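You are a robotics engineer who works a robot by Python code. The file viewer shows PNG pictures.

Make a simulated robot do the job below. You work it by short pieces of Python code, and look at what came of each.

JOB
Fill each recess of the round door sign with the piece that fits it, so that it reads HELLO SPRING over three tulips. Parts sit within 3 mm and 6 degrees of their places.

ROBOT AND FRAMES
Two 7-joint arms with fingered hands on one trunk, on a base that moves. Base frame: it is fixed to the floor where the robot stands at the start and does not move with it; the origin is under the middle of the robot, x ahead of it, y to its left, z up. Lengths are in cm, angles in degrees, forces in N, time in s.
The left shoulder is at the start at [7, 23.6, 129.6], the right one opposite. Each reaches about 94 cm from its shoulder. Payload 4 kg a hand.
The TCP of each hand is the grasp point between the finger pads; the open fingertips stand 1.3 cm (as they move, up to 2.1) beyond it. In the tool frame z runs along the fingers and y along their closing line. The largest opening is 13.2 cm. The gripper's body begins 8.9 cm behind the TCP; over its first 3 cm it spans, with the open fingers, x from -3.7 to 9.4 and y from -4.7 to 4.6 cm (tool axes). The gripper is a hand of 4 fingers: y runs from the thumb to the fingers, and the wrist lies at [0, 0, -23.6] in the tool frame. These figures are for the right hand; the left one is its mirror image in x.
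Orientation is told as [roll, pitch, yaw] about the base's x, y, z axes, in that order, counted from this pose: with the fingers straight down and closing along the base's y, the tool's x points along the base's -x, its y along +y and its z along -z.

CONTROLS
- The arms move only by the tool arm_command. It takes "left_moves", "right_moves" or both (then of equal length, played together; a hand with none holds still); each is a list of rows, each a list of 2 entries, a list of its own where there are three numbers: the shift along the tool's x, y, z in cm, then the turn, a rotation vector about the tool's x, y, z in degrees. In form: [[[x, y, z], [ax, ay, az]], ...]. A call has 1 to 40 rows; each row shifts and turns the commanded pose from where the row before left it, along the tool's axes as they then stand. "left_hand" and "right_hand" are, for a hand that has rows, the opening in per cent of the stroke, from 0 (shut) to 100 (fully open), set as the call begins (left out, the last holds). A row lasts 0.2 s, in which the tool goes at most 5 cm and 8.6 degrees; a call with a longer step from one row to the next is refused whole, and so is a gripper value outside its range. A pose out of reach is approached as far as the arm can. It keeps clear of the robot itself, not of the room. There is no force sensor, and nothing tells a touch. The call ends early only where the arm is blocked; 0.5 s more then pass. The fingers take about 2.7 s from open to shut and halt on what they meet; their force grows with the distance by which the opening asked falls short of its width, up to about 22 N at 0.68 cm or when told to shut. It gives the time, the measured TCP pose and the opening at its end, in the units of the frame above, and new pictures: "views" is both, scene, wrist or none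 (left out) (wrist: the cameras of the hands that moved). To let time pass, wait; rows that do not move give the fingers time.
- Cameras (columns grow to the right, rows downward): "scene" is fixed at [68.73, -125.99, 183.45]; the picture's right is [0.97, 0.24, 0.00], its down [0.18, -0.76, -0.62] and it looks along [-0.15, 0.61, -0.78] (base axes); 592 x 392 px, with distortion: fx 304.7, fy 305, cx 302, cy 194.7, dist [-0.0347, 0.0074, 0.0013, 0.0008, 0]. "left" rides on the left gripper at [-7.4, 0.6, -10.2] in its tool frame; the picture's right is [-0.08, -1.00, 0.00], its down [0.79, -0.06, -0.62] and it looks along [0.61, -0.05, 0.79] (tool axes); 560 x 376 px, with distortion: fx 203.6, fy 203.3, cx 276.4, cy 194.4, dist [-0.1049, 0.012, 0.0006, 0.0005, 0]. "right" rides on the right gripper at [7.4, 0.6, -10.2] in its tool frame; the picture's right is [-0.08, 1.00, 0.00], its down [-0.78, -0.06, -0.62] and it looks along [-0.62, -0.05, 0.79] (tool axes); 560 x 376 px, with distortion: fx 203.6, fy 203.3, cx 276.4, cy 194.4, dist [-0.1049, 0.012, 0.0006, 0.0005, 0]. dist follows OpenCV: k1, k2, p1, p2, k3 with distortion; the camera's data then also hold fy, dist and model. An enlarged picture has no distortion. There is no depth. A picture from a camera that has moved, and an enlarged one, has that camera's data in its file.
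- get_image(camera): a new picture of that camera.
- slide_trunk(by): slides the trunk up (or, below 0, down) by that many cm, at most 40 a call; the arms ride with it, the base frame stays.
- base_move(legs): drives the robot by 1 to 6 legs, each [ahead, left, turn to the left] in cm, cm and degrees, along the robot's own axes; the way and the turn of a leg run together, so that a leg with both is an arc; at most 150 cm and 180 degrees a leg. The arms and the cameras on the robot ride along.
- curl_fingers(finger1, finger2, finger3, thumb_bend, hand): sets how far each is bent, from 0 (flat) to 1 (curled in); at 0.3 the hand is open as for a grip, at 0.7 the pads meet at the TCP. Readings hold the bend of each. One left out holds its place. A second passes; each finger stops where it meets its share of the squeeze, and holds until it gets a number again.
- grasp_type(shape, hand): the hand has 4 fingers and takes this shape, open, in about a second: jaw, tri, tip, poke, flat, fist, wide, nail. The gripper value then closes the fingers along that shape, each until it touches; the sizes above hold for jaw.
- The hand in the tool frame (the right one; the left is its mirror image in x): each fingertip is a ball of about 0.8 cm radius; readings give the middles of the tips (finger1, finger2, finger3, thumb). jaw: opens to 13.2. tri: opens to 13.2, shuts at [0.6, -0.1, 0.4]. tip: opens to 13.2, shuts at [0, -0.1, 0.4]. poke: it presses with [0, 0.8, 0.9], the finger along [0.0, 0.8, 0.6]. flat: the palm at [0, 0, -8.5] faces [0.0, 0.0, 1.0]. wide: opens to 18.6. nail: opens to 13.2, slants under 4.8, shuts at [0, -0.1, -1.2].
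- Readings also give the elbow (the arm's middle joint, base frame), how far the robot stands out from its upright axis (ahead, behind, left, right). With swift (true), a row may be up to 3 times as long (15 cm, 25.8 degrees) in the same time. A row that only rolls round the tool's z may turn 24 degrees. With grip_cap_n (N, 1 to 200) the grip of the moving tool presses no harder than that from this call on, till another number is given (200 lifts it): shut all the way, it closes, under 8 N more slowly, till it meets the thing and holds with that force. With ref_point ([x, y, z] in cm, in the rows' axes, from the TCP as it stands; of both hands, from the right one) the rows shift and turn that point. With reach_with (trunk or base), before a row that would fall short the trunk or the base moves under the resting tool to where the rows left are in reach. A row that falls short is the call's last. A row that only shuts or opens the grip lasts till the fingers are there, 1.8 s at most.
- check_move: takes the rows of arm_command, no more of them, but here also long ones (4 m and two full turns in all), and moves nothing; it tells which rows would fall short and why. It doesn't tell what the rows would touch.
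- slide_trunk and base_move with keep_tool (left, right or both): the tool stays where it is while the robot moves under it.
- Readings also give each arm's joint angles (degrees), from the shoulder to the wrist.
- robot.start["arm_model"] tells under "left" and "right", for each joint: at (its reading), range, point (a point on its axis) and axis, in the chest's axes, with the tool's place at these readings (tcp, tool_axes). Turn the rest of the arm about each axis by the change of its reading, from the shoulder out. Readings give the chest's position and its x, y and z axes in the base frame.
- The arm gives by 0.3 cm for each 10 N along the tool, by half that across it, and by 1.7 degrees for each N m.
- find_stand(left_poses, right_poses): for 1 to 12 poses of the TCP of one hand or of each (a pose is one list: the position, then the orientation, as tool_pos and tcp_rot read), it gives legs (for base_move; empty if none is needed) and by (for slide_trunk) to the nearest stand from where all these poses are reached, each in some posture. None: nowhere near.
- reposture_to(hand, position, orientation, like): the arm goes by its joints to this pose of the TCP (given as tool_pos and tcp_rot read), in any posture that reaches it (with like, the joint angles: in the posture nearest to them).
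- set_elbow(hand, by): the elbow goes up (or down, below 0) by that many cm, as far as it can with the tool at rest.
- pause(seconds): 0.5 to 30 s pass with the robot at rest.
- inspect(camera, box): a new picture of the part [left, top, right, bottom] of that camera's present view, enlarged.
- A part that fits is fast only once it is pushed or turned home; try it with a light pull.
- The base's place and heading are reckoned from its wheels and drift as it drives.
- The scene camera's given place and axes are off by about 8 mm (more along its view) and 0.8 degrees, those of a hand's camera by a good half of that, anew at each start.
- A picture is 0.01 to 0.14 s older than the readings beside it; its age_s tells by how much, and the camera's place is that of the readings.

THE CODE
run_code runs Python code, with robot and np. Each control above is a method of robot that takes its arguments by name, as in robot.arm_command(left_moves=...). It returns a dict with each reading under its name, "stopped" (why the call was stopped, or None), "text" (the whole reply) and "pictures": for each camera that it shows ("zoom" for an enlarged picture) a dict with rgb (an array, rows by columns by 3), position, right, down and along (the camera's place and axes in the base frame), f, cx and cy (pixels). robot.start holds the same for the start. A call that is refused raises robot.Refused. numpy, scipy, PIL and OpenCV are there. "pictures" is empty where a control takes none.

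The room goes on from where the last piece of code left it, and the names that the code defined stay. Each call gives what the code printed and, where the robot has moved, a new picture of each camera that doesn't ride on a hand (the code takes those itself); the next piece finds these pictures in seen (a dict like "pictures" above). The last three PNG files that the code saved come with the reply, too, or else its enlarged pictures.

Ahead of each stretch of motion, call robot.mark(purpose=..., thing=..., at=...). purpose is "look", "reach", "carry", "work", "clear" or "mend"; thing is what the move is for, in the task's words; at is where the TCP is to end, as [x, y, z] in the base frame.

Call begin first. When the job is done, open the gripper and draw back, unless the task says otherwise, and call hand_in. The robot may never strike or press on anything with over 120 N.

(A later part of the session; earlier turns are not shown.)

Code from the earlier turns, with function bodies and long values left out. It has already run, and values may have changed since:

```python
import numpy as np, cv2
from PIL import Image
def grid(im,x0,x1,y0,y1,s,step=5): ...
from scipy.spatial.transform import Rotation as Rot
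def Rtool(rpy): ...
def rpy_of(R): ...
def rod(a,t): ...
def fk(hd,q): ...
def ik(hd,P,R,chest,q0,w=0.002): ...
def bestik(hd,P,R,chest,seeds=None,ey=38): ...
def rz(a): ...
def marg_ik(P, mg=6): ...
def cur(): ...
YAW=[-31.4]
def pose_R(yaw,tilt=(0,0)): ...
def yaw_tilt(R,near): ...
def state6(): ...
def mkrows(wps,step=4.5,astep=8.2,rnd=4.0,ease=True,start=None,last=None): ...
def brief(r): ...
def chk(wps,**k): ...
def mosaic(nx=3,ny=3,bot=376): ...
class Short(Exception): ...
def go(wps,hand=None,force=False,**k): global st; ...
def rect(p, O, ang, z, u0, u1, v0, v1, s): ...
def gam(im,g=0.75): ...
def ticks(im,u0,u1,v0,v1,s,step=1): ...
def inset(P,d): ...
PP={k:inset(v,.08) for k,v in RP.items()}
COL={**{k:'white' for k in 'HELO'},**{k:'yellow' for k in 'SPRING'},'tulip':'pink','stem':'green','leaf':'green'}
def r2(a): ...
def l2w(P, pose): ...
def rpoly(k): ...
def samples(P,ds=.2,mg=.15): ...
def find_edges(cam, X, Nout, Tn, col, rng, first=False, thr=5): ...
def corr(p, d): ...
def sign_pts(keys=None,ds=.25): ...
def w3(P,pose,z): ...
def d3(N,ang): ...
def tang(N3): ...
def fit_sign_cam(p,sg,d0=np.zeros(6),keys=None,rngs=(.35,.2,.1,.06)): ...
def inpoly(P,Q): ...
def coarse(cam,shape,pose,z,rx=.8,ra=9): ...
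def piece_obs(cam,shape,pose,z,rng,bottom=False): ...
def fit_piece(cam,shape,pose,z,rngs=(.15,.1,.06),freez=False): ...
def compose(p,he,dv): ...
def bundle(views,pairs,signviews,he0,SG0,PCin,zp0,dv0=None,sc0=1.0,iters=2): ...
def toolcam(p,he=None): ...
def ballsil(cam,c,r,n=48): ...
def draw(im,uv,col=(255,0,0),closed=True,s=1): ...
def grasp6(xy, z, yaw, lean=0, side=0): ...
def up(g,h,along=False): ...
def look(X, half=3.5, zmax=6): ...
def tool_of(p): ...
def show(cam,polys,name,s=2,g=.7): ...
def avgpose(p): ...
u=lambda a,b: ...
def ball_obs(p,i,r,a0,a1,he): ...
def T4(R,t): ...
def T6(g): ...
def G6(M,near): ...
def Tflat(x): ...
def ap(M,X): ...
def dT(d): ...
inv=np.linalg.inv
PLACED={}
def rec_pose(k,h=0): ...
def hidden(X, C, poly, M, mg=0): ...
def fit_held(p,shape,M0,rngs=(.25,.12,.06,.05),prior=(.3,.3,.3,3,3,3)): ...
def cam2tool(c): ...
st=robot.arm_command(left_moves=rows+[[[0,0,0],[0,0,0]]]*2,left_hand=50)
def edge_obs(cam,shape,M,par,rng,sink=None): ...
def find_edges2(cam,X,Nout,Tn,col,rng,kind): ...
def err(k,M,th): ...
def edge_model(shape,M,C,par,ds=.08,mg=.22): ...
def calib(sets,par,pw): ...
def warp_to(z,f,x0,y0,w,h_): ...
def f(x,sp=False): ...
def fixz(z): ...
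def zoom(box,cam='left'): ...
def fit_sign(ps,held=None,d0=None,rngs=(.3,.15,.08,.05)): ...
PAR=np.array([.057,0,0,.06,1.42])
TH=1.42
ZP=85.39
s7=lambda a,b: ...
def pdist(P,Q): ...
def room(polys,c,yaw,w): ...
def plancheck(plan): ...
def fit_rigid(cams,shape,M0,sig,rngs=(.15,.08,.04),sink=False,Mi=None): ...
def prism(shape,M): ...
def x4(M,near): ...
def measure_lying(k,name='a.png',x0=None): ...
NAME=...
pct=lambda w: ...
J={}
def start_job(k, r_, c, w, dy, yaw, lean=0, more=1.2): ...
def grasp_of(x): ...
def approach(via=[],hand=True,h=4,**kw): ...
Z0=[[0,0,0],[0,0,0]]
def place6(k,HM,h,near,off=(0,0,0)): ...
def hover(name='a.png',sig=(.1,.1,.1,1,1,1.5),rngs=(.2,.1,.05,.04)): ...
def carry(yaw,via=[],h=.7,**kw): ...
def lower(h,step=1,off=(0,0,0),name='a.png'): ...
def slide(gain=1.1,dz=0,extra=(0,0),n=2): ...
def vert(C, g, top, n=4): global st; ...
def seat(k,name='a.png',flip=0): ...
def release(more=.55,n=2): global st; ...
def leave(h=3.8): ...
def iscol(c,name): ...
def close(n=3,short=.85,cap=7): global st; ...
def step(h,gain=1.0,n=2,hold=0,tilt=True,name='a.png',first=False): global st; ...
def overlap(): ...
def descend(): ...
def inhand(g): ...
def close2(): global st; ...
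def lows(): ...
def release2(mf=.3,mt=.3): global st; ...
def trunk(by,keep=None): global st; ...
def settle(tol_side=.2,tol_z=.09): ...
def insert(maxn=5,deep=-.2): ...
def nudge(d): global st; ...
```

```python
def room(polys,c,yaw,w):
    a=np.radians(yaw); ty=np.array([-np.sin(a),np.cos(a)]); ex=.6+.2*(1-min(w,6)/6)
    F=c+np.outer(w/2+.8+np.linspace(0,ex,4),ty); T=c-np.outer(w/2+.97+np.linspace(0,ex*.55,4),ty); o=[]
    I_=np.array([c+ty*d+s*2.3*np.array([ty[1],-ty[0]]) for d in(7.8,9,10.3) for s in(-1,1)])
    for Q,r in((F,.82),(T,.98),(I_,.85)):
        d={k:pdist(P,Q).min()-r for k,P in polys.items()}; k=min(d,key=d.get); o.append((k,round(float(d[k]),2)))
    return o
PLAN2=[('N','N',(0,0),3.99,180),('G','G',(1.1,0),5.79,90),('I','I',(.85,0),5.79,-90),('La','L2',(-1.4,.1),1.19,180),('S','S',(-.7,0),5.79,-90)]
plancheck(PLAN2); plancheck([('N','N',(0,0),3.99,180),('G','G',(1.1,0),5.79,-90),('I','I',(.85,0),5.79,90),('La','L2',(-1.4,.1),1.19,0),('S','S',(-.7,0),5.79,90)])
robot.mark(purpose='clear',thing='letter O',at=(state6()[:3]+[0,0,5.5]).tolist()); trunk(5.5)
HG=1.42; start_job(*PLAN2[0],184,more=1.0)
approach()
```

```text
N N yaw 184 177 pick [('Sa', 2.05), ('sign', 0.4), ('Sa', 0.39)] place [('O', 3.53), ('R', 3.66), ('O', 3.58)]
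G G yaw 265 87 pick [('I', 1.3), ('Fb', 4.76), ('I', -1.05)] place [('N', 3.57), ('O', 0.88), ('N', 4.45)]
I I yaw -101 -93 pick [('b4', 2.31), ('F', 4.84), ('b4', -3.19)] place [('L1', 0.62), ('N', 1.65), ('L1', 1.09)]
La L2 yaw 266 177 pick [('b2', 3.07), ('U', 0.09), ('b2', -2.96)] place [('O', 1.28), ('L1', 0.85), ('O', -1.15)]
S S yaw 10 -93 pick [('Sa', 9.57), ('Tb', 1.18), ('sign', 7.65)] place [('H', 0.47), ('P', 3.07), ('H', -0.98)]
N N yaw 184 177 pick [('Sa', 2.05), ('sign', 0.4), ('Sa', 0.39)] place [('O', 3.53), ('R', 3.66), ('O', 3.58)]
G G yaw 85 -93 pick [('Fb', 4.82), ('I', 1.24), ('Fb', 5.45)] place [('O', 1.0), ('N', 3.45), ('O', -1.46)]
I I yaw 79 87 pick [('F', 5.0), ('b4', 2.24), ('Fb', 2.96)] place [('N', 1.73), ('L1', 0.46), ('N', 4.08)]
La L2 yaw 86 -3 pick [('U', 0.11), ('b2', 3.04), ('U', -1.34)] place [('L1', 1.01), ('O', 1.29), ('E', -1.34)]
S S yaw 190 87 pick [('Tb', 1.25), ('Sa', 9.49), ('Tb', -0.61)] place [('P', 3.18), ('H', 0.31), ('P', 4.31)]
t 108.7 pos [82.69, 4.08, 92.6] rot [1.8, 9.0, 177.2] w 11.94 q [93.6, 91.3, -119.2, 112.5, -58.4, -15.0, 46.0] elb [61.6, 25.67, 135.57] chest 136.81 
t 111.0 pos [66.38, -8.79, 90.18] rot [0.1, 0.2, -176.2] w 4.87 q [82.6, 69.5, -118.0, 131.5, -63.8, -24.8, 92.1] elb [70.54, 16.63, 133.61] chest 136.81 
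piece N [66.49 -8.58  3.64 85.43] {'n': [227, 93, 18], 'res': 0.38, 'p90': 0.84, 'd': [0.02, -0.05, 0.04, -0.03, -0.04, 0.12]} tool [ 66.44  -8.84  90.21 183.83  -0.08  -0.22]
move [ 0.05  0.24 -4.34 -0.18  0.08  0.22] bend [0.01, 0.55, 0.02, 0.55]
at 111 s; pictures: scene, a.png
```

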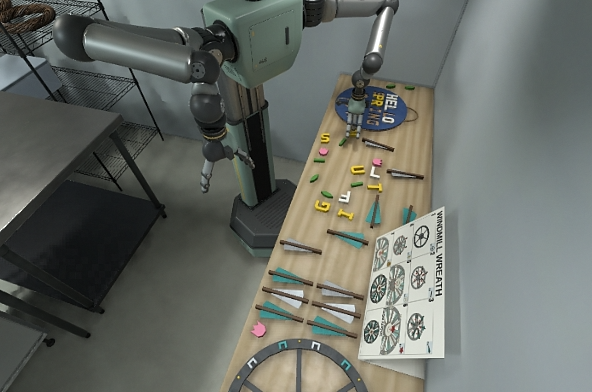

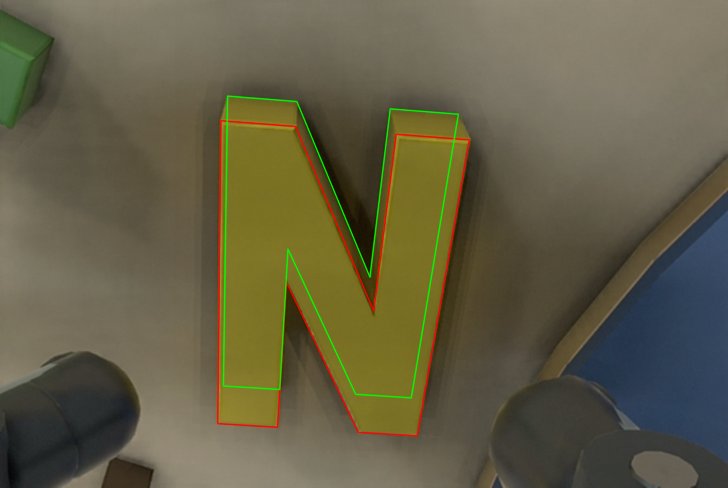

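```python
def close(n=3,short=.85,cap=7):
    global st
    g=grasp_of(J['x']); assert np.linalg.norm((g-J['T'])[:3])<.5
    g=J['T']+.85*(g-J['T']); rows,Q=mkrows([g],start=J['T'])
    st=robot.arm_command(left_moves=rows+[Z0]*n,left_hand=pct(J['w']-short),grip_cap_n=cap); brief(st); inhand(g)
descend(); close(); carry(177,h=1.1);
```

```text
t 112.4 pos [66.29, -8.54, 85.84] rot [-0.1, -0.1, -176.5] w 4.87 q [76.2, 67.4, -119.4, 125.4, -56.3, -27.5, 85.8] elb [70.9, 15.72, 131.4] chest 136.81 
piece N [66.44 -8.54  3.88 85.46] {'n': [192, 114, 18], 'res': 0.53, 'p90': 1.16, 'd': [0.02, -0.1, 0.07, -0.02, -0.01, -0.2]} tool [ 66.3   -8.39  85.8  183.54   0.13   0.13]
left to go [ 0.15 -0.18  0.1   0.34 -0.13 -0.13]
t 113.7 pos [66.47, -8.62, 85.72] rot [-0.1, -0.2, -176.1] w 3.64 q [76.2, 67.1, -119.2, 125.1, -56.5, -27.2, 86.5] elb [71.04, 15.8, 131.51] chest 136.81 
in hand {'n': [171, 116, 18], 'res': 0.55, 'p90': 1.22, 'd': [-0.12, -0.02, 0.16, 0.23, -0.59, -0.13]} ball middles over foot [1.19 1.38] gap 3.57 [0.08, 0.6, 0.12, 0.58]
t 115.7 pos [75.59, 6.58, 87.92] rot [-0.2, 0.1, 177.9] w 3.65 q [78.4, 90.7, -114.2, 112.9, -56.4, -13.3, 47.5] elb [61.75, 25.68, 135.12] chest 136.9 
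 held {'n': [172, 116, 18], 'res': 0.45, 'p90': 1.26, 'd': [0.02, -0.02, 0.02, 0.09, 0.13, -0.15]} 
 sign {'n': [255, 778], 'res': [0.66, 0.23], 'd': [0.01, 0.03, -0.11, 0.03, 0.06, 0.07]}
 FOOT u,v,h [-0.115 -0.101  0.887] tilts,turn [ 0.31 -0.2   0.16] tips over sign [1.46 1.27 1.44 1.26] bend [0.22, 0.6, 0.25, 0.58]
at 116 s; pictures: scene, b.png, a.png
```

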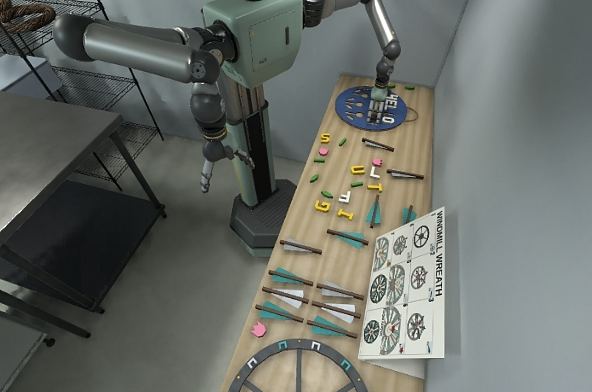

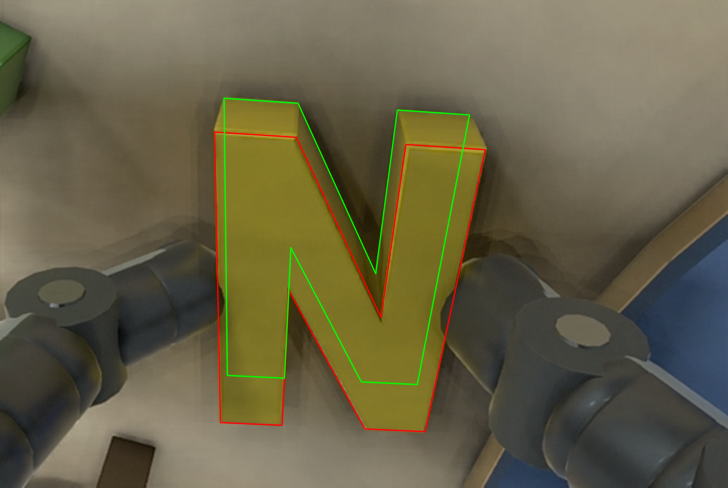

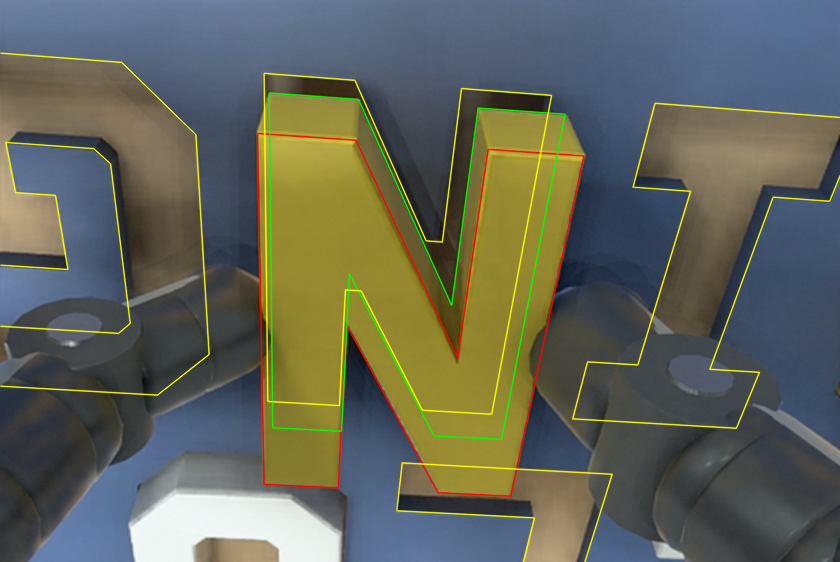

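```python
def insert(maxn=5,deep=-.17):
    e=J['e']; slid=0; down=False
    if e[2]>.4: e=step(.2,gain=.85,first=True,hold=1)
    for i in range(maxn):
        lo,hi=lows()
        if hi<-.06: print('IN',round(lo,2),round(hi,2)); return True
        far=max(abs(e[0]),abs(e[1]))
        if down:
            if overlap()<-.01: print('AT RIM, CENTRED'); return True
            if slid>=1 or far>.2: print('ON RIM'); return False
            e=step(e[2]+.04,gain=1.3,n=2,hold=1,tilt=False); slid+=1
        elif far>.12 or abs(e[5])>.9 or np.hypot(e[3],e[4])>1.5: e=step(.12,gain=.75,n=1,hold=1,tilt=np.hypot(e[3],e[4])>1.2)
        else: e=step(deep,gain=.75,n=1,hold=1,tilt=False,first=True); down=True
    return lows()[1]<-.06
ok=insert()
```

```text
t 117.5 pos [75.67, 6.22, 87.49] rot [-0.6, -0.3, 177.4] w 3.65 q [77.9, 89.4, -114.4, 112.4, -56.2, -13.6, 47.9] elb [62.38, 25.29, 135.03] chest 136.9 
 held {'n': [174, 116, 18], 'res': 0.53, 'p90': 1.07, 'd': [0.0, 0.0, 0.0, -0.06, -0.04, 0.03]} 
 sign {'n': [239, 705], 'res': [0.58, 0.27], 'd': [-0.07, 0.06, -0.1, 0.13, 0.09, 0.07]}
 FOOT u,v,h [ 0.098 -0.077  0.414] tilts,turn [ 0.06  0.26 -0.15] tips over sign [0.92 0.77 0.89 0.8 ] bend [0.22, 0.6, 0.25, 0.58]
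 cmd [ 0.089 -0.106 -0.688 -0.162  0.217  0.3  ] did [ 0.02  -0.227 -0.478 -0.345  0.505  0.17 ] worst overlap 0.055
t 118.2 pos [75.68, 6.46, 86.89] rot [-0.6, -0.3, 177.5] w 3.68 q [77.2, 88.9, -114.8, 111.6, -55.1, -13.6, 47.6] elb [62.62, 25.27, 134.89] chest 136.9 
 held {'n': [173, 0, 18], 'res': 0.33, 'p90': 1.38, 'd': [-0.0, -0.03, 0.01, 0.32, -0.08, -0.03]} 
 sign {'n': [185, 639], 'res': [0.63, 0.25], 'd': [-0.04, -0.03, 0.0, -0.11, 0.04, 0.04]}
 FOOT u,v,h [-0.022 -0.071 -0.128] tilts,turn [ 0.41  0.15 -0.15] tips over sign [0.38 0.22 0.34 0.25] bend [0.22, 0.6, 0.25, 0.58]
 cmd [ 0.061  0.071 -0.584  0.142 -0.     0.002] did [ 0.033  0.12  -0.551  0.029 -0.028 -0.039] worst overlap 0.027
IN -0.15 -0.1
at 118 s; pictures: scene, a.png
```

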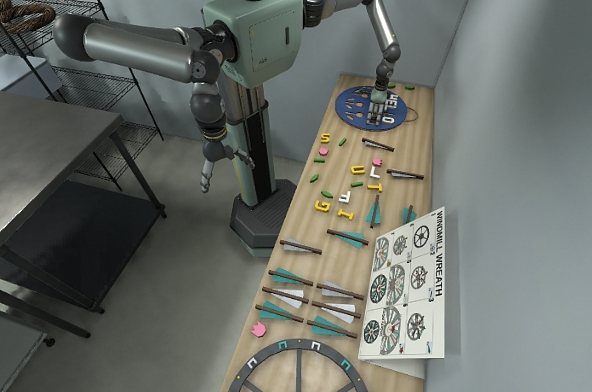

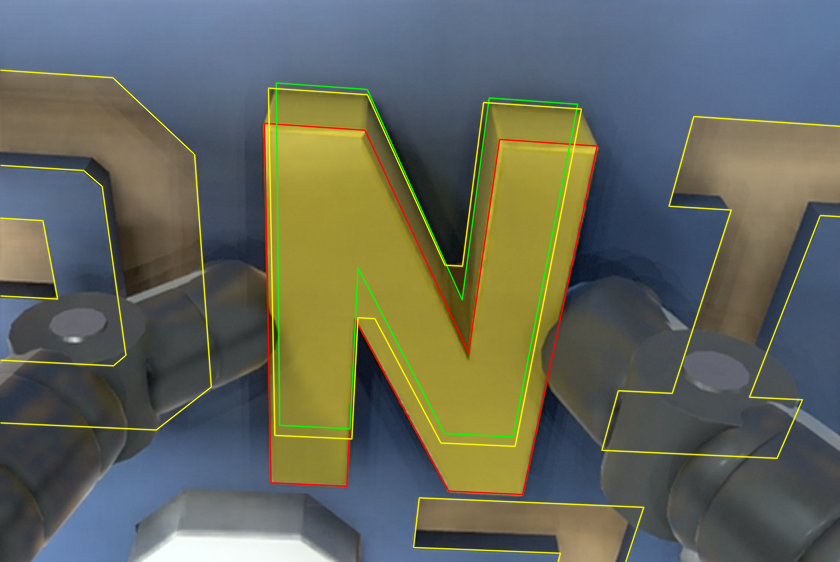

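```python
release(); assert 'N' in PLACED
start_job('I','I',(.85,0),5.79,90,79,more=1.1)
a=leave(); a[2]=91
approach([a],rnd=2)
```

```text
t 119.6 pos [75.7, 6.47, 86.9] rot [-0.6, -0.3, 177.5] w 4.58 q [77.2, 89.0, -114.8, 111.6, -55.1, -13.6, 47.5] elb [62.5, 24.99, 134.83] chest 136.9 
 seat N [-0.027 -0.071 -0.397] [ 0.31 -0.82  0.17] foot heights -0.44 -0.35 {'n': [227, 0, 18], 'res': 0.33, 'p90': 0.91, 'd': [-0.05, -0.08, -0.2, 0.31, -0.82, 0.17]} {'n': [180, 663], 'res': [0.59, 0.24], 'd': [-0.04, -0.03, 0.0, -0.12, 0.02, 0.05]}
SEATED
t 124.3 pos [70.04, -57.9, 89.92] rot [-0.1, 0.0, 79.2] w 6.73 q [82.8, -21.3, -126.4, 33.5, -63.9, 23.1, -6.8] elb [60.8, -31.97, 131.12] chest 136.74 
piece I [ 70.3  -57.12 -10.88  85.4 ] {'n': [120, 58, 56], 'res': 0.21, 'p90': 0.44, 'd': [-0.03, 0.03, 0.01, 0.01, -0.03, 0.07]} tool [ 70.04 -57.88  89.88  79.33   0.03  -0.11]
move [ 0.08 -0.07 -4.04 -0.21 -0.03  0.11] bend [0.01, 0.5, 0.02, 0.5]
at 124 s; pictures: scene, a.png
```

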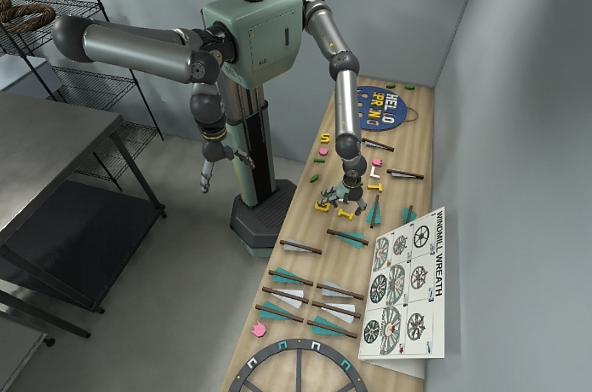

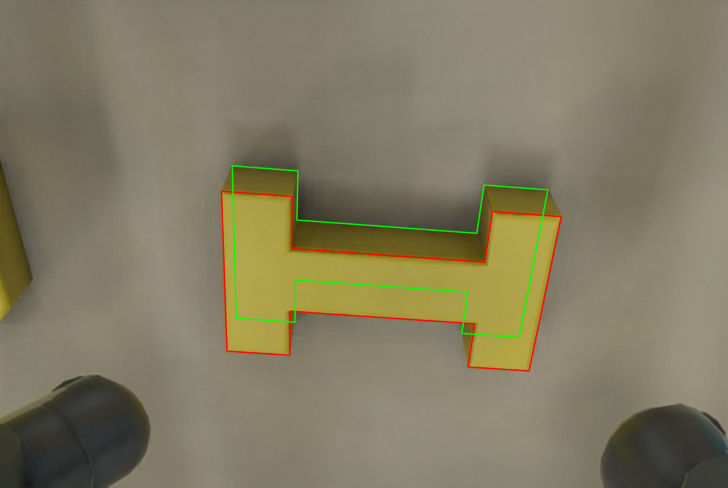

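```python
BF=lambda y:float(np.interp(-y,[-7.41,-4.59,-.8,0],[.3,.47,.7,.75])); BT=lambda y:float(np.interp(y,[-7.58,-4.87,-1.0,-.2],[.3,.47,.7,.75]))
def close2(tin=.4,fin=1.2):
    global st
    c=ap(inv(T6(J['T'])),np.r_[l2w([J['c']],J['x'][:3])[0],J['x'][3]][None])[0]
    st=robot.curl_fingers(finger1=0,finger2=BF(c[1]+J['w']/2+.8-fin),finger3=0,thumb_bend=BT(c[1]-J['w']/2-.97+tin),hand='left'); brief(st); print(np.array(st['left_fingertips'])[[1,3]].tolist()); inhand(J['T'])
HG=1.48
descend(); settle(); close2()
```

```text
Traceback (most recent call last):
  File "code81", line 7, in <module>
    descend(); settle(); close2()
    ~~~~~~~^^
  File "code62", line 5, in descend
    go([grasp_of(J['x'])],start=J['T'],step=2)
    ~~^^^^^^^^^^^^^^^^^^^^^^^^^^^^^^^^^^^^^^^^
  File "code16", line 9, in go
    if 'every row is in reach' not in c['text']: raise Short('NOT MOVED: '+c['text'])
                                                 ^^^^^^^^^^^^^^^^^^^^^^^^^^^^^^^^^^^^
Short: NOT MOVED: left hand would fall short: row 4 (row 4: joint 2, 3 at its end (1 is at the shoulder); short by 0.7 cm and 0.0 degrees; another posture of the arm reaches the last pose; with reach_with the robot looks for a place from which the rows are in reach)
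left fingertips at the last pose, as now bent (base frame): [[60.7, -53.8, 87.1], [66.1, -57.2, 85.4], [60.0, -58.4, 87.0], [74.5, -58.9, 85.6]]
at 124 s; pictures: scene
```

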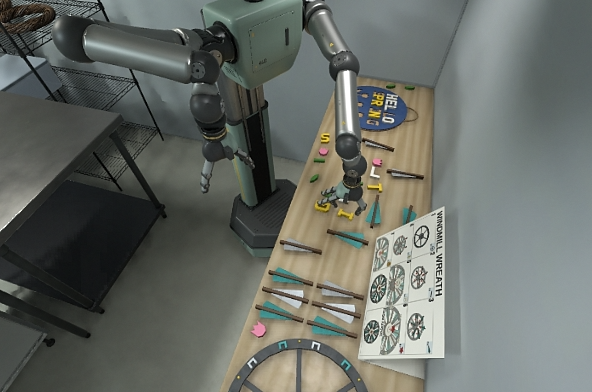

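```python
trunk(-2.5); J['x'],J['T'],J['i']=measure_lying('I','a.png',J['x']); print((grasp_of(J['x'])-J['T']).round(2))
descend(); settle(); close2()
```

```text
t 125.3 pos [69.98, -58.0, 87.22] rot [-0.1, 0.0, 79.2] w 6.73 q [81.9, -21.9, -126.5, 31.8, -64.2, 23.1, -7.8] elb [60.1, -31.76, 128.66] chest 134.56 
piece I [ 70.35 -57.13 -10.89  85.29] {'n': [120, 59, 56], 'res': 0.21, 'p90': 0.72, 'd': [0.04, 0.07, -0.1, 0.03, -0.03, 0.1]} tool [ 70.   -57.92  87.26  79.24   0.09  -0.13]
[ 0.17 -0.04 -1.47 -0.13 -0.09  0.13]
t 126.0 pos [70.14, -57.94, 85.87] rot [-0.1, -0.1, 79.2] w 6.73 q [81.1, -23.1, -132.0, 30.6, -60.6, 26.9, -5.2] elb [59.42, -31.92, 127.48] chest 134.36 
piece I [ 70.42 -57.13 -10.92  85.39] {'n': [120, 66, 56], 'res': 0.22, 'p90': 0.52, 'd': [-0.02, 0.02, 0.0, 0.02, -0.04, 0.06]} tool [ 70.24 -57.91  85.9   79.31   0.14  -0.13]
left to go [-0.   -0.05 -0.01 -0.23 -0.14  0.13]
t 127.2 pos [70.14, -57.93, 85.86] rot [-0.1, 0.0, 79.2] w 12.57 q [81.1, -23.1, -131.9, 30.7, -60.6, 26.8, -5.2] elb [59.42, -31.92, 127.48] chest 134.36 
[[-0.03, 3.8, 0.49], [0.04, -3.43, 0.35]]
in hand {'n': [104, 65, 56], 'res': 0.18, 'p90': 1.0, 'd': [-0.03, -0.26, 0.02, 0.09, -0.36, -0.77]} ball middles over foot [1.41 1.55] gap 5.49 [0.0, 0.52, 0.06, 0.55]
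at 127 s; pictures: scene, a.png, b.png
```

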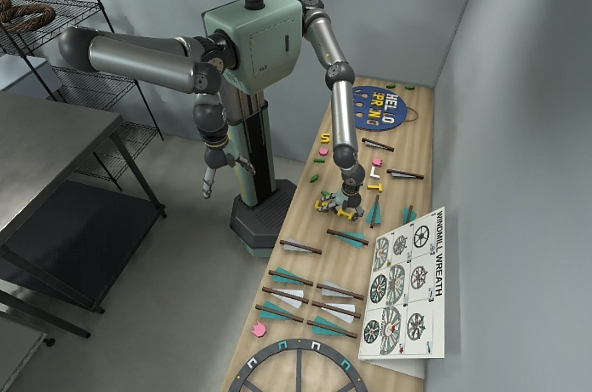

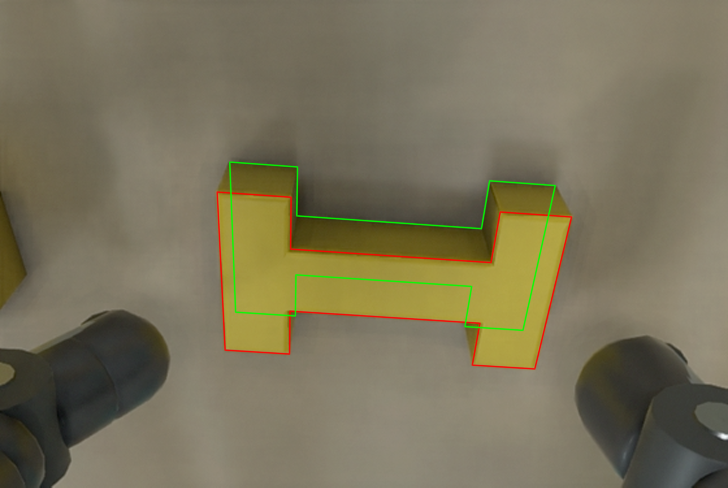

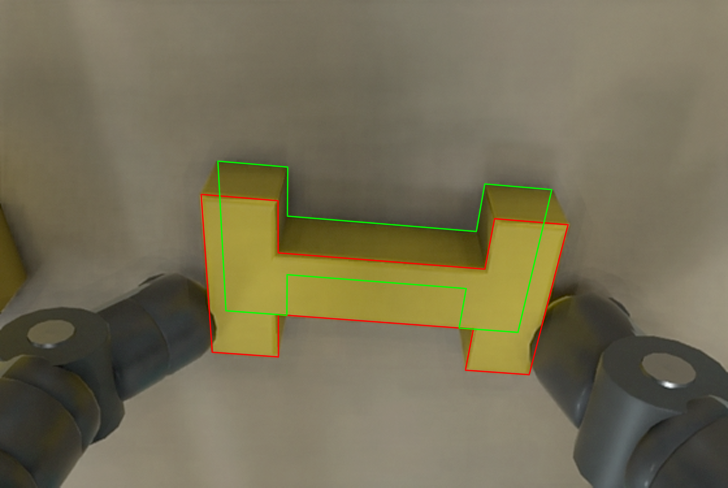

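```python
def liftcheck(z=90.5):
    robot.mark(purpose='carry',thing=NAME[J['k']],at=place6(J['r'],J['HM'],-.2,YAW[0])[:3].tolist())
    a=state6(); a[2]=z; go([a],step=2.5)
    p=look((T6(state6())@J['HM'])[:3,3],3.8); cam=toolcam(p)
    J['HM'],i=fit_rigid([cam],J['sh'],J['HM'],np.array([.2,.2,.2,3,3,2]),rngs=(.3,.15,.08,.04)); show(cam,prism(J['sh'],J['HM']),'b.png',1.3); print('lifted',i); return i
def carry(yaw,via=[],h=1.1,**kw):
    g=place6(J['r'],J['HM'],h,yaw); robot.mark(purpose='carry',thing=NAME[J['k']],at=place6(J['r'],J['HM'],-.2,yaw)[:3].tolist())
    a=state6(); pre=[]
    if a[2]<89.5: a[2]=90.5; pre=[a]
    b=g.copy(); b[2]=90.5
    go(pre+list(via)+[b,g],rnd=2.5,**kw); return hover(sig=(.15,.15,.15,2,2,2),rngs=(.3,.15,.08,.04))
i=liftcheck(); assert i['res']<.6 and max(map(abs,i['d'][3:5]))<6
carry(87);
```

```text
t 128.9 pos [70.3, -57.91, 90.44] rot [0.3, 0.1, 79.4] w 12.48 q [87.5, -19.0, -125.1, 39.7, -64.5, 24.2, -4.3] elb [62.0, -31.02, 131.19] chest 134.36 
lifted {'n': [103, 68, 56], 'res': 0.27, 'p90': 0.83, 'd': [-0.02, -0.11, -0.03, -0.01, -1.32, -0.01]}
t 132.8 pos [76.69, 11.04, 88.51] rot [0.1, -1.9, 88.2] w 12.45 q [94.3, 97.9, -122.2, 111.7, -65.0, -12.0, -48.7] elb [58.47, 27.79, 132.66] chest 134.36 
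 held {'n': [100, 62, 56], 'res': 0.33, 'p90': 0.91, 'd': [-0.01, 0.02, -0.02, -0.04, 0.04, 0.09]} 
 sign {'n': [99, 684], 'res': [0.25, 0.23], 'd': [-0.07, 0.04, -0.06, 0.04, 0.02, 0.06]}
 FOOT u,v,h [-0.457  0.392  1.105] tilts,turn [ 0.01  0.18 -0.28] tips over sign [3.57 1.71 2.81 1.7 ] bend [0.0, 0.51, 0.07, 0.56]
at 133 s; pictures: scene, b.png, a.png
```

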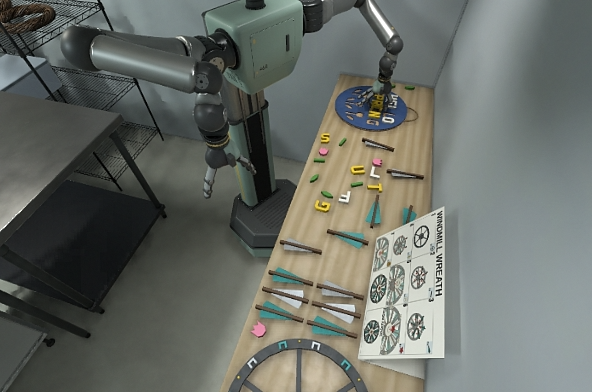

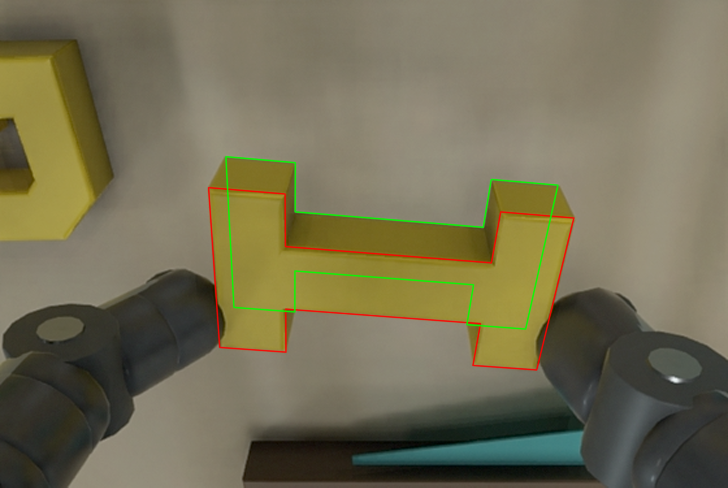

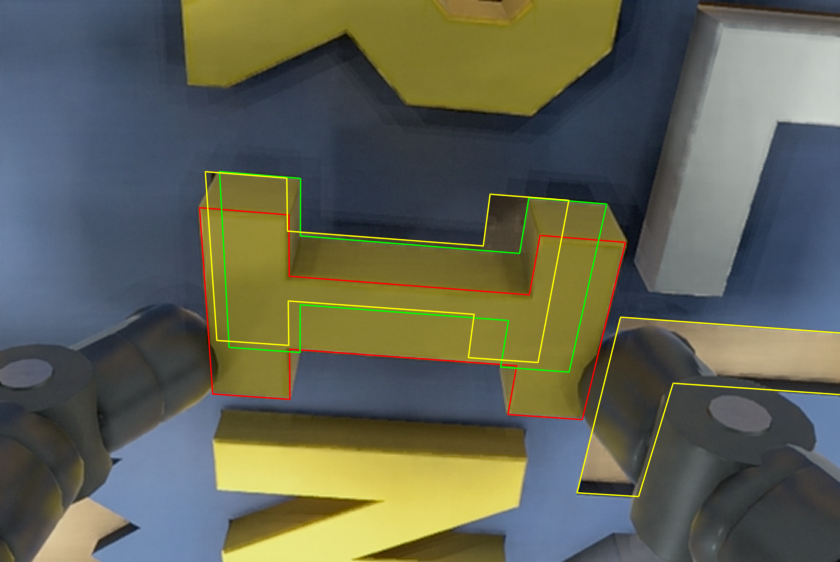

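```python
ok=insert(deep=-.25)
```

```text
t 134.5 pos [76.08, 10.41, 87.5] rot [-0.3, -1.6, 88.2] w 12.45 q [93.1, 96.9, -123.3, 112.3, -62.5, -12.6, -47.6] elb [58.66, 27.64, 132.34] chest 134.36 
 held {'n': [100, 68, 56], 'res': 0.2, 'p90': 0.98, 'd': [0.0, 0.0, 0.0, -0.1, -0.08, -0.02]} 
 sign {'n': [95, 665], 'res': [0.33, 0.23], 'd': [-0.11, -0.07, 0.01, -0.02, -0.0, 0.12]}
 FOOT u,v,h [ 0.376 -0.034  0.199] tilts,turn [ 0.05 -0.38 -0.24] tips over sign [2.63 0.8  1.91 0.8 ] bend [0.0, 0.51, 0.07, 0.56]
 cmd [-0.346 -0.367 -0.903  0.279 -0.181  0.029] did [-0.464 -0.793 -0.9    0.06  -0.482 -0.108] worst overlap 0.339
t 134.9 pos [76.21, 10.57, 87.44] rot [-0.2, -1.4, 88.8] w 12.45 q [93.0, 97.1, -123.3, 111.9, -62.4, -12.4, -47.6] elb [59.07, 27.58, 132.69] chest 134.37 
 held {'n': [100, 45, 56], 'res': 0.36, 'p90': 1.13, 'd': [-0.0, -0.0, -0.0, -0.04, -0.06, -0.03]} 
 sign {'n': [67, 645], 'res': [0.41, 0.21], 'd': [-0.13, 0.08, -0.12, 0.06, 0.04, 0.06]}
 FOOT u,v,h [ 0.078 -0.067  0.125] tilts,turn [ 0.02 -0.41  0.28] tips over sign [2.56 0.72 1.83 0.73] bend [0.0, 0.51, 0.07, 0.56]
 cmd [ 0.042  0.282 -0.079  0.231  0.001  0.006] did [-0.008  0.302 -0.073  0.546  0.021 -0.   ] worst overlap 0.043
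t 135.6 pos [76.33, 10.67, 87.18] rot [-0.1, -1.4, 88.7] w 12.45 q [92.6, 96.6, -123.7, 111.4, -61.5, -12.4, -47.8] elb [59.38, 27.49, 132.77] chest 134.37 
 held {'n': [101, 0, 56], 'res': 0.28, 'p90': 1.42, 'd': [-0.01, -0.0, 0.02, 0.08, 0.59, 0.04]} 
 sign {'n': [62, 628], 'res': [0.47, 0.21], 'd': [-0.22, 0.1, -0.1, 0.04, 0.05, 0.16]}
 FOOT u,v,h [ 0.03   0.027 -0.21 ] tilts,turn [0.13 0.2  0.29] tips over sign [2.2  0.36 1.46 0.38] bend [0.0, 0.51, 0.07, 0.56]
 cmd [ 0.049  0.055 -0.375 -0.263 -0.001 -0.007] did [ 0.093  0.014 -0.358 -0.025  0.027 -0.031] worst overlap -0.005
IN -0.22 -0.2
at 136 s; pictures: scene, a.png
```

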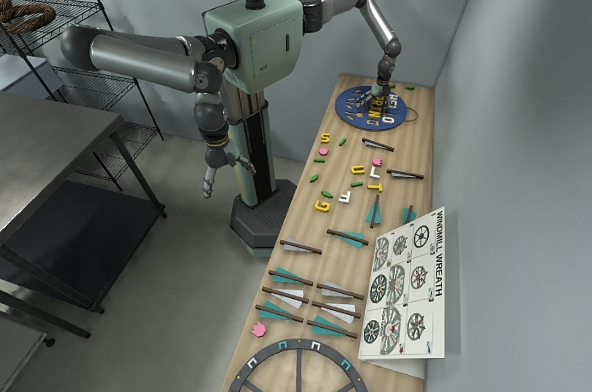

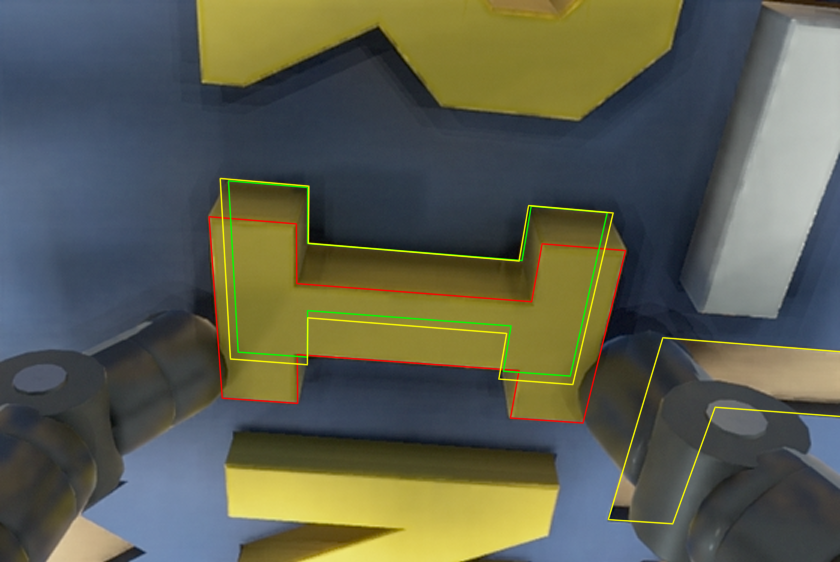

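```python
def mkrows(wps,step=4.5,astep=8.2,rnd=4.0,ease=True,start=None,last=None):
    W=[state6() if start is None else np.array(start,float)]+[np.r_[w,np.zeros(6-len(w))].astype(float) for w in wps]
    pts=[W[0]]
    for i in range(1,len(W)-1):
        a,b,c=W[i-1],W[i],W[i+1]
        la=max(np.linalg.norm((b-a)[:3]),1e-6); lc=max(np.linalg.norm((c-b)[:3]),1e-6)
        p0=b+(a-b)*min(.45,rnd/la); p1=b+(c-b)*min(.45,rnd/lc)
        for t in np.linspace(0,1,9): pts.append((1-t)**2*p0+2*t*(1-t)*b+t*t*p1)
    pts.append(W[-1]); pts=np.array(pts); d=np.diff(pts,axis=0)
    m=np.maximum(np.linalg.norm(d[:,:3],axis=1)/step,np.linalg.norm(d[:,3:],axis=1)/astep)+1e-9
    s=np.r_[0,np.cumsum(m)]; T=s[-1]
    if ease and T>5:
        tail=[.7,.45,.25,.12]; n=int(np.ceil(T-.5-sum(tail))); w=np.r_[.5,np.ones(n),tail]
    elif ease and T>1.5:
        n=int(np.ceil(T+1.1)); w=np.ones(n); w[0]=.5; w[-1]=.4
    else: n=int(np.ceil(T)); w=np.ones(n)
    ss=np.cumsum(w)/w.sum()*T
    Q=np.c_[[np.interp(ss,s,pts[:,k]) for k in range(6)]].T
    rows=[]; p=W[0][:3]; R=pose_R(W[0][3],W[0][4:])
    for q in Q:
        R2=pose_R(q[3],q[4:]); rows.append([list(map(float,R.T@(q[:3]-p))),list(map(float,np.degrees(Rot.from_matrix(R.T@R2).as_rotvec())))]); p=q[:3];R=R2
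    return rows,Q
release2(); assert 'I' in PLACED
def lift(h=3.8):
    a=state6(); a[2]+=h; go([a],step=2.5)
lift()
start_job('La','L2',(-1.4,.1),1.19,0,86,more=.8)
approach()
```

```text
tips [[-0.02, 3.93, 0.53], [0.05, -3.3, 0.38]] -> 4.39 -3.76
t 136.8 pos [76.31, 10.69, 87.19] rot [-0.1, -1.4, 88.7] w 12.98 q [92.6, 96.6, -123.7, 111.4, -61.5, -12.4, -47.8] elb [59.38, 27.49, 132.77] chest 134.37 
[[0.04, 4.43, 0.5], [0.09, -3.86, 0.4]]
 seat I [ 0.012  0.025 -0.393] [0.04 0.55 0.02] foot heights -0.41 -0.38 {'n': [120, 0, 56], 'res': 0.18, 'p90': 0.54, 'd': [0.03, 0.02, 0.05, 0.04, 0.55, 0.02]} {'n': [51, 659], 'res': [0.41, 0.21], 'd': [-0.22, 0.1, -0.11, 0.06, 0.1, 0.19]}
SEATED
t 137.9 pos [76.22, 10.56, 90.95] rot [-0.2, -1.4, 88.6] w 12.97 q [94.4, 100.0, -117.2, 115.0, -70.1, -11.4, -46.5] elb [57.33, 28.71, 132.56] chest 134.36 
t 141.6 pos [78.16, -31.9, 89.57] rot [0.1, -0.3, 85.4] w 2.03 q [89.1, 30.9, -112.7, 92.6, -67.0, -1.8, -1.7] elb [76.93, -5.92, 132.24] chest 134.09 
piece La [ 79.83 -32.35  85.56  85.38] {'n': [75, 65, 13], 'res': 0.1, 'p90': 0.55, 'd': [0.01, 0.02, -0.01, -0.0, -0.02, 0.79]} tool [ 78.19 -31.94  89.65  85.42   0.32   0.06]
move [ 0.22 -0.2  -3.78  0.14 -0.32 -0.06] bend [0.01, 0.64, 0.02, 0.64]
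at 142 s; pictures: scene, a.png
```

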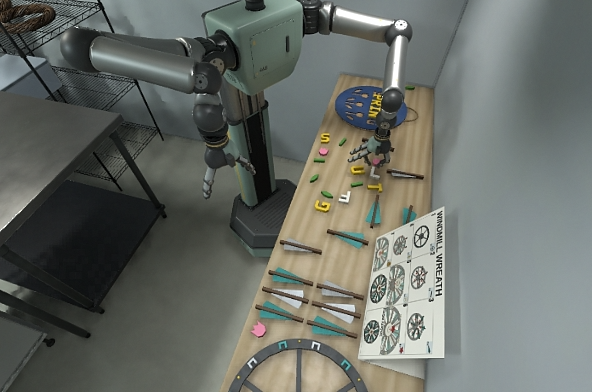

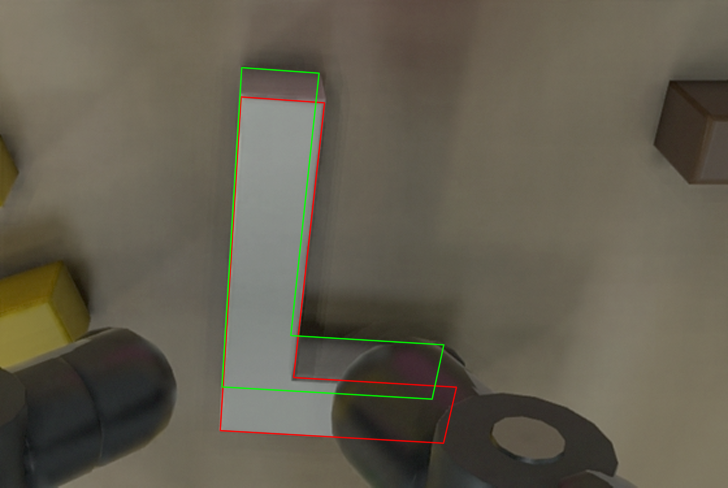

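```python
descend(); settle()
```

```text
t 142.6 pos [78.47, -32.19, 85.89] rot [0.0, 0.1, 85.4] w 2.03 q [85.2, 29.5, -113.8, 88.4, -63.6, -3.6, -4.2] elb [76.36, -6.61, 130.58] chest 134.09 
piece La [ 79.84 -32.4   85.57  85.32] {'n': [157, 0, 12], 'res': 0.27, 'p90': 1.6, 'd': [0.01, -0.04, -0.07, -0.01, -0.02, 0.31]} tool [ 78.46 -32.15  85.96  85.4   -0.05  -0.  ]
left to go [-0.04 -0.04 -0.14  0.17  0.05  0.  ]
t 143.2 pos [78.28, -32.14, 85.89] rot [0.0, 0.1, 85.4] w 2.03 q [85.1, 29.4, -113.8, 88.4, -63.5, -3.7, -4.2] elb [76.41, -6.63, 130.02] chest 134.08 
piece La [ 79.76 -32.39  85.75  85.32] {'n': [89, 60, 12], 'res': 0.29, 'p90': 1.19, 'd': [0.01, -0.04, -0.07, -0.01, -0.08, 0.6]} tool [ 78.32 -32.16  85.83  85.42   0.04  -0.01]
left to go [ 0.03 -0.03 -0.01  0.33 -0.04  0.01]
at 143 s; pictures: scene, b.png
```

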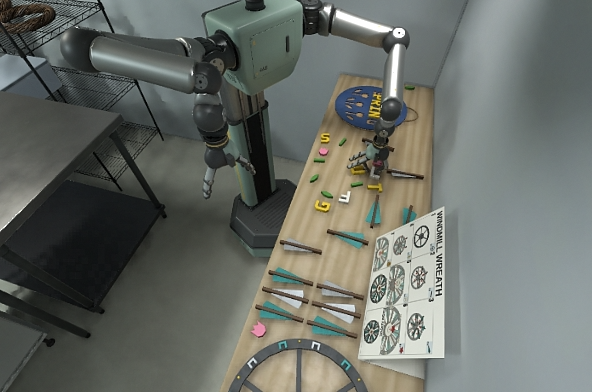

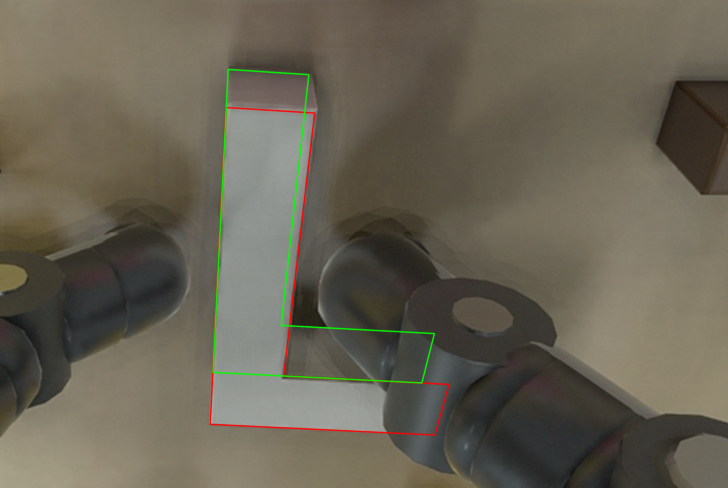

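```python
close2(fin=.9); i=liftcheck()
```

```text
t 144.4 pos [78.28, -32.13, 85.89] rot [0.0, 0.1, 85.4] w 10.47 q [85.1, 29.5, -113.8, 88.4, -63.4, -3.7, -4.2] elb [76.41, -6.63, 130.02] chest 134.09 
[[-0.03, 1.23, 0.52], [0.05, -1.36, 0.32]]
in hand {'n': [132, 1, 13], 'res': 0.83, 'p90': 2.46, 'd': [-0.15, -0.05, 0.1, -0.04, -1.3, 0.1]} ball middles over foot [1.38 1.52] gap 0.85 [0.0, 0.67, 0.04, 0.67]
Traceback (most recent call last):
  File "code87", line 1, in <module>
    close2(fin=.9); i=liftcheck()
    ~~~~~~^^^^^^^^
  File "code81", line 5, in close2
    st=robot.curl_fingers(finger1=0,finger2=BF(c[1]+J['w']/2+.8-fin),finger3=0,thumb_bend=BT(c[1]-J['w']/2-.97+tin),hand='left'); brief(st); print(np.array(st['left_fingertips'])[[1,3]].tolist()); inhand(J['T'])
                                                                                                                                                                                                     ~~~~~~^^^^^^^^
  File "code63", line 7, in inhand
    assert J['w']-.8<w<J['w']-.05 and i['res']<.8
           ^^^^^^^^^^^^^^^^^^^^^^^^^^^^^^^^^^^^^^
AssertionError
at 144 s; pictures: scene, b.png
```

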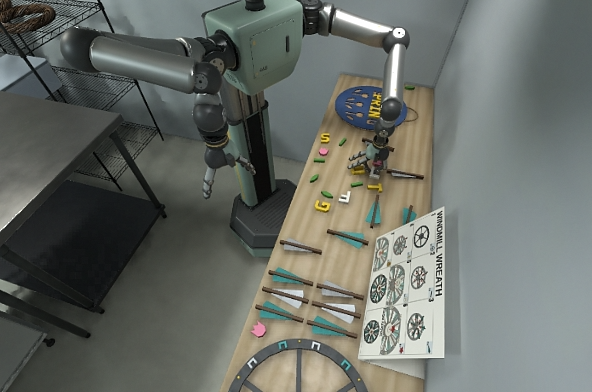

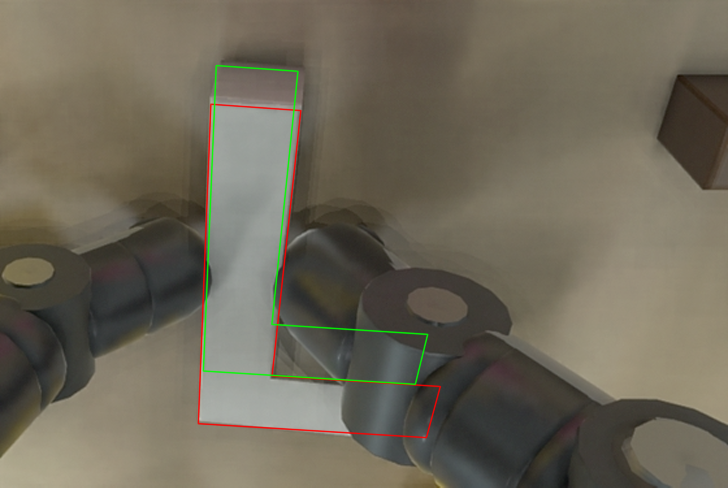

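```python
def finger_balls():
    ft=np.array(st['left_fingertips']); b=st['left_bend']; o=[]
    for i,sg,r,ph in((1,1,.8,30+140*(b[1]-.47)),(3,-1,.97,11+170*(b[3]-.47))):
        a=np.radians(ph); d=np.array([0,sg*np.sin(a),-np.cos(a)]); a2=a*.45; d2=np.array([0,sg*np.sin(a2),-np.cos(a2)])
        o+=[(ft[i],r+.06),(ft[i]+d*.7,r+.1),(ft[i]+d*1.4,r+.2),(ft[i]+d*2.1,r+.5)]+[(ft[i]+d*2.1+d2*t,r+.35) for t in(1,2,3.3)]
    return o
def behind_fingers(cam,Xw):
    Ti=inv(cam2tool(cam)); X=ap(Ti,Xw); C=ap(Ti,cam['position'][None])[0]; v=X-C; L=np.linalg.norm(v,axis=1); v=v/L[:,None]; hid=np.zeros(len(X),bool)
    for c,r in finger_balls():
        t=np.minimum(v@(c-C),L); hid|=np.linalg.norm(C+v*t[:,None]-c,axis=1)<r
    return hid
def edge_obs(cam,shape,M,par,rng,sink=None):
    X,N,kind,al=edge_model(shape,M,cam['position'],par)
    use=np.where(kind==0,al<0,np.where(kind==1,al>0,al>.25))
    use&=~((kind==1)&hidden(ap(M,X+N*.1),cam['position'],PP[shape],M))
    if sink: use&=(kind!=1)|(abs(al)<.03)
    Xw=ap(M,X); Nw=N@M[:3,:3].T; Tw=tang(N)@M[:3,:3].T
    if 'dist' not in cam and cam['position'][2]<150: use&=~behind_fingers(cam,Xw)
    uv=np.zeros((len(X),2)); ni=uv.copy(); ok=np.zeros(len(X),bool)
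    for kk in(0,1,2):
        m=use&(kind==kk)
        if m.sum()<2: continue
        uv[m],ni[m],ok[m],ppc=find_edges2(cam,Xw[m],Nw[m],Tw[m],COL[shape],rng+(.04 if kk==2 else 0),kk)
    return ok,uv,ni,kind
def show_obs(cam,shape,M,name,s=1.6,sink=False):
    im=show(cam,prism(shape,M),name,s); ok,uv,ni,kind=edge_obs(cam,shape,M,PAR,.05,sink)
    for q,k in zip(uv[ok],kind[ok]): cv2.circle(im,tuple(np.round((q+.5)*s-.5).astype(int).tolist()),2,[(255,0,255),(0,255,255),(255,160,0)][k],-1)
    Image.fromarray(im).save(name)
J['HM']=inv(T6(J['T']))@Tflat(J['x']); inhand(J['T']) if False else None
p=look(np.r_[J['x'][:2],ZP],3.8); cam=toolcam(p)
J['HM'],i=fit_rigid([cam],'L',J['HM'],np.array([.3,.3,.08,1,1,3]),rngs=(.3,.15,.08,.04)); print(i); show_obs(cam,'L',J['HM'],'a.png')
i=liftcheck()
```

```text
{'n': [116, 0, 13], 'res': 0.75, 'p90': 2.2, 'd': [-0.15, -0.06, 0.07, -0.08, -0.88, 0.12]}
t 145.5 pos [78.2, -32.25, 90.32] rot [-0.1, 0.0, 85.9] w 10.4 q [89.0, 30.9, -112.1, 92.3, -67.2, -1.8, -1.4] elb [76.62, -6.18, 132.73] chest 134.52 
lifted {'n': [79, 19, 9], 'res': 0.22, 'p90': 0.79, 'd': [-0.13, 0.07, 0.25, -0.23, -9.37, 0.08]}
at 145 s; pictures: scene, a.png, b.png
```

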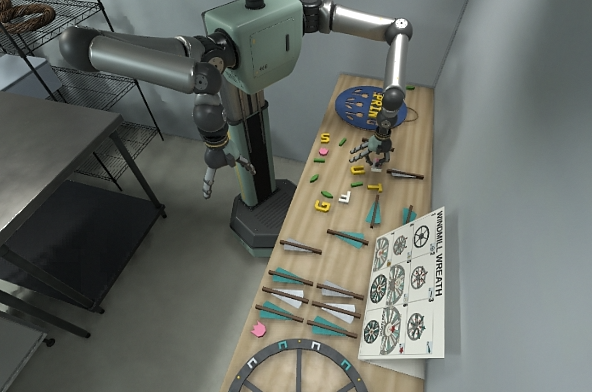

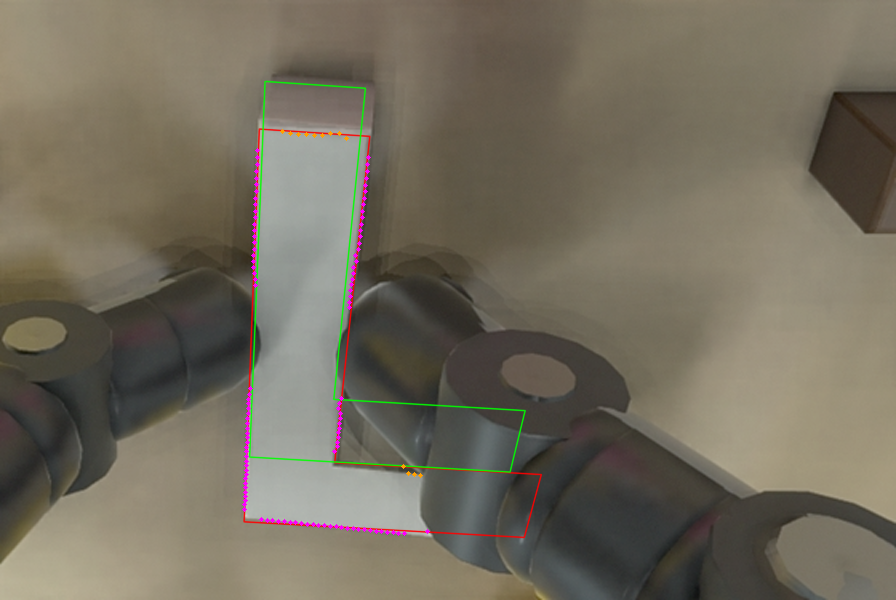

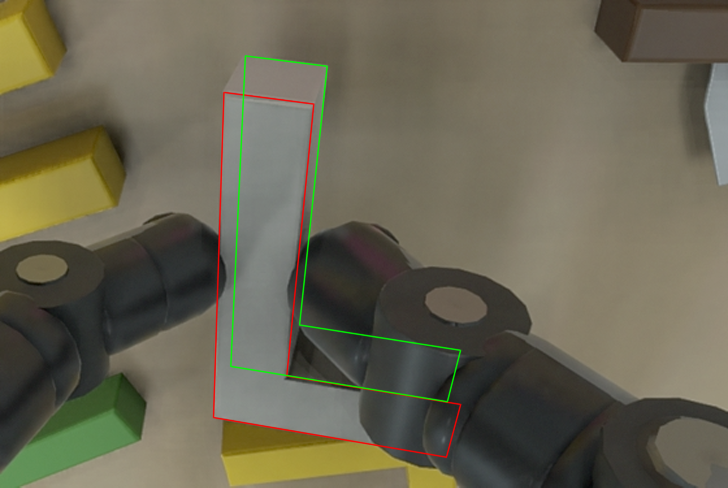

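```python
p=look((T6(state6())@J['HM'])[:3,3],3.8); cam=toolcam(p)
J['HM'],i=fit_rigid([cam],'L',J['HM'],np.array([.3,.3,.3,4,4,3]),rngs=(.1,.06,.04)); print(i); show_obs(cam,'L',J['HM'],'a.png')
print(st['left_fingertips'],(ap(inv(J['HM']),np.array(st['left_fingertips']))+[0,0,TH]).round(2)); print(place6('L2',J['HM'],0,-3))
```

```text
{'n': [81, 17, 9], 'res': 0.18, 'p90': 1.32, 'd': [0.01, 0.03, 0.05, 0.36, -0.26, 0.22]}
[[-2.28, 10.38, -1.32], [-0.01, 1.39, 0.49], [2.31, 9.69, -0.65], [-0.04, -1.31, 0.22]] [[-11.08   2.52   4.96]
 [ -2.6    0.13   1.54]
 [-10.58  -2.08   4.18]
 [  0.11   0.12   1.32]]
[83.0806095   9.90988415 87.20316673 -3.31368051 10.49170066 -0.49554677]
at 145 s; pictures: a.png
```

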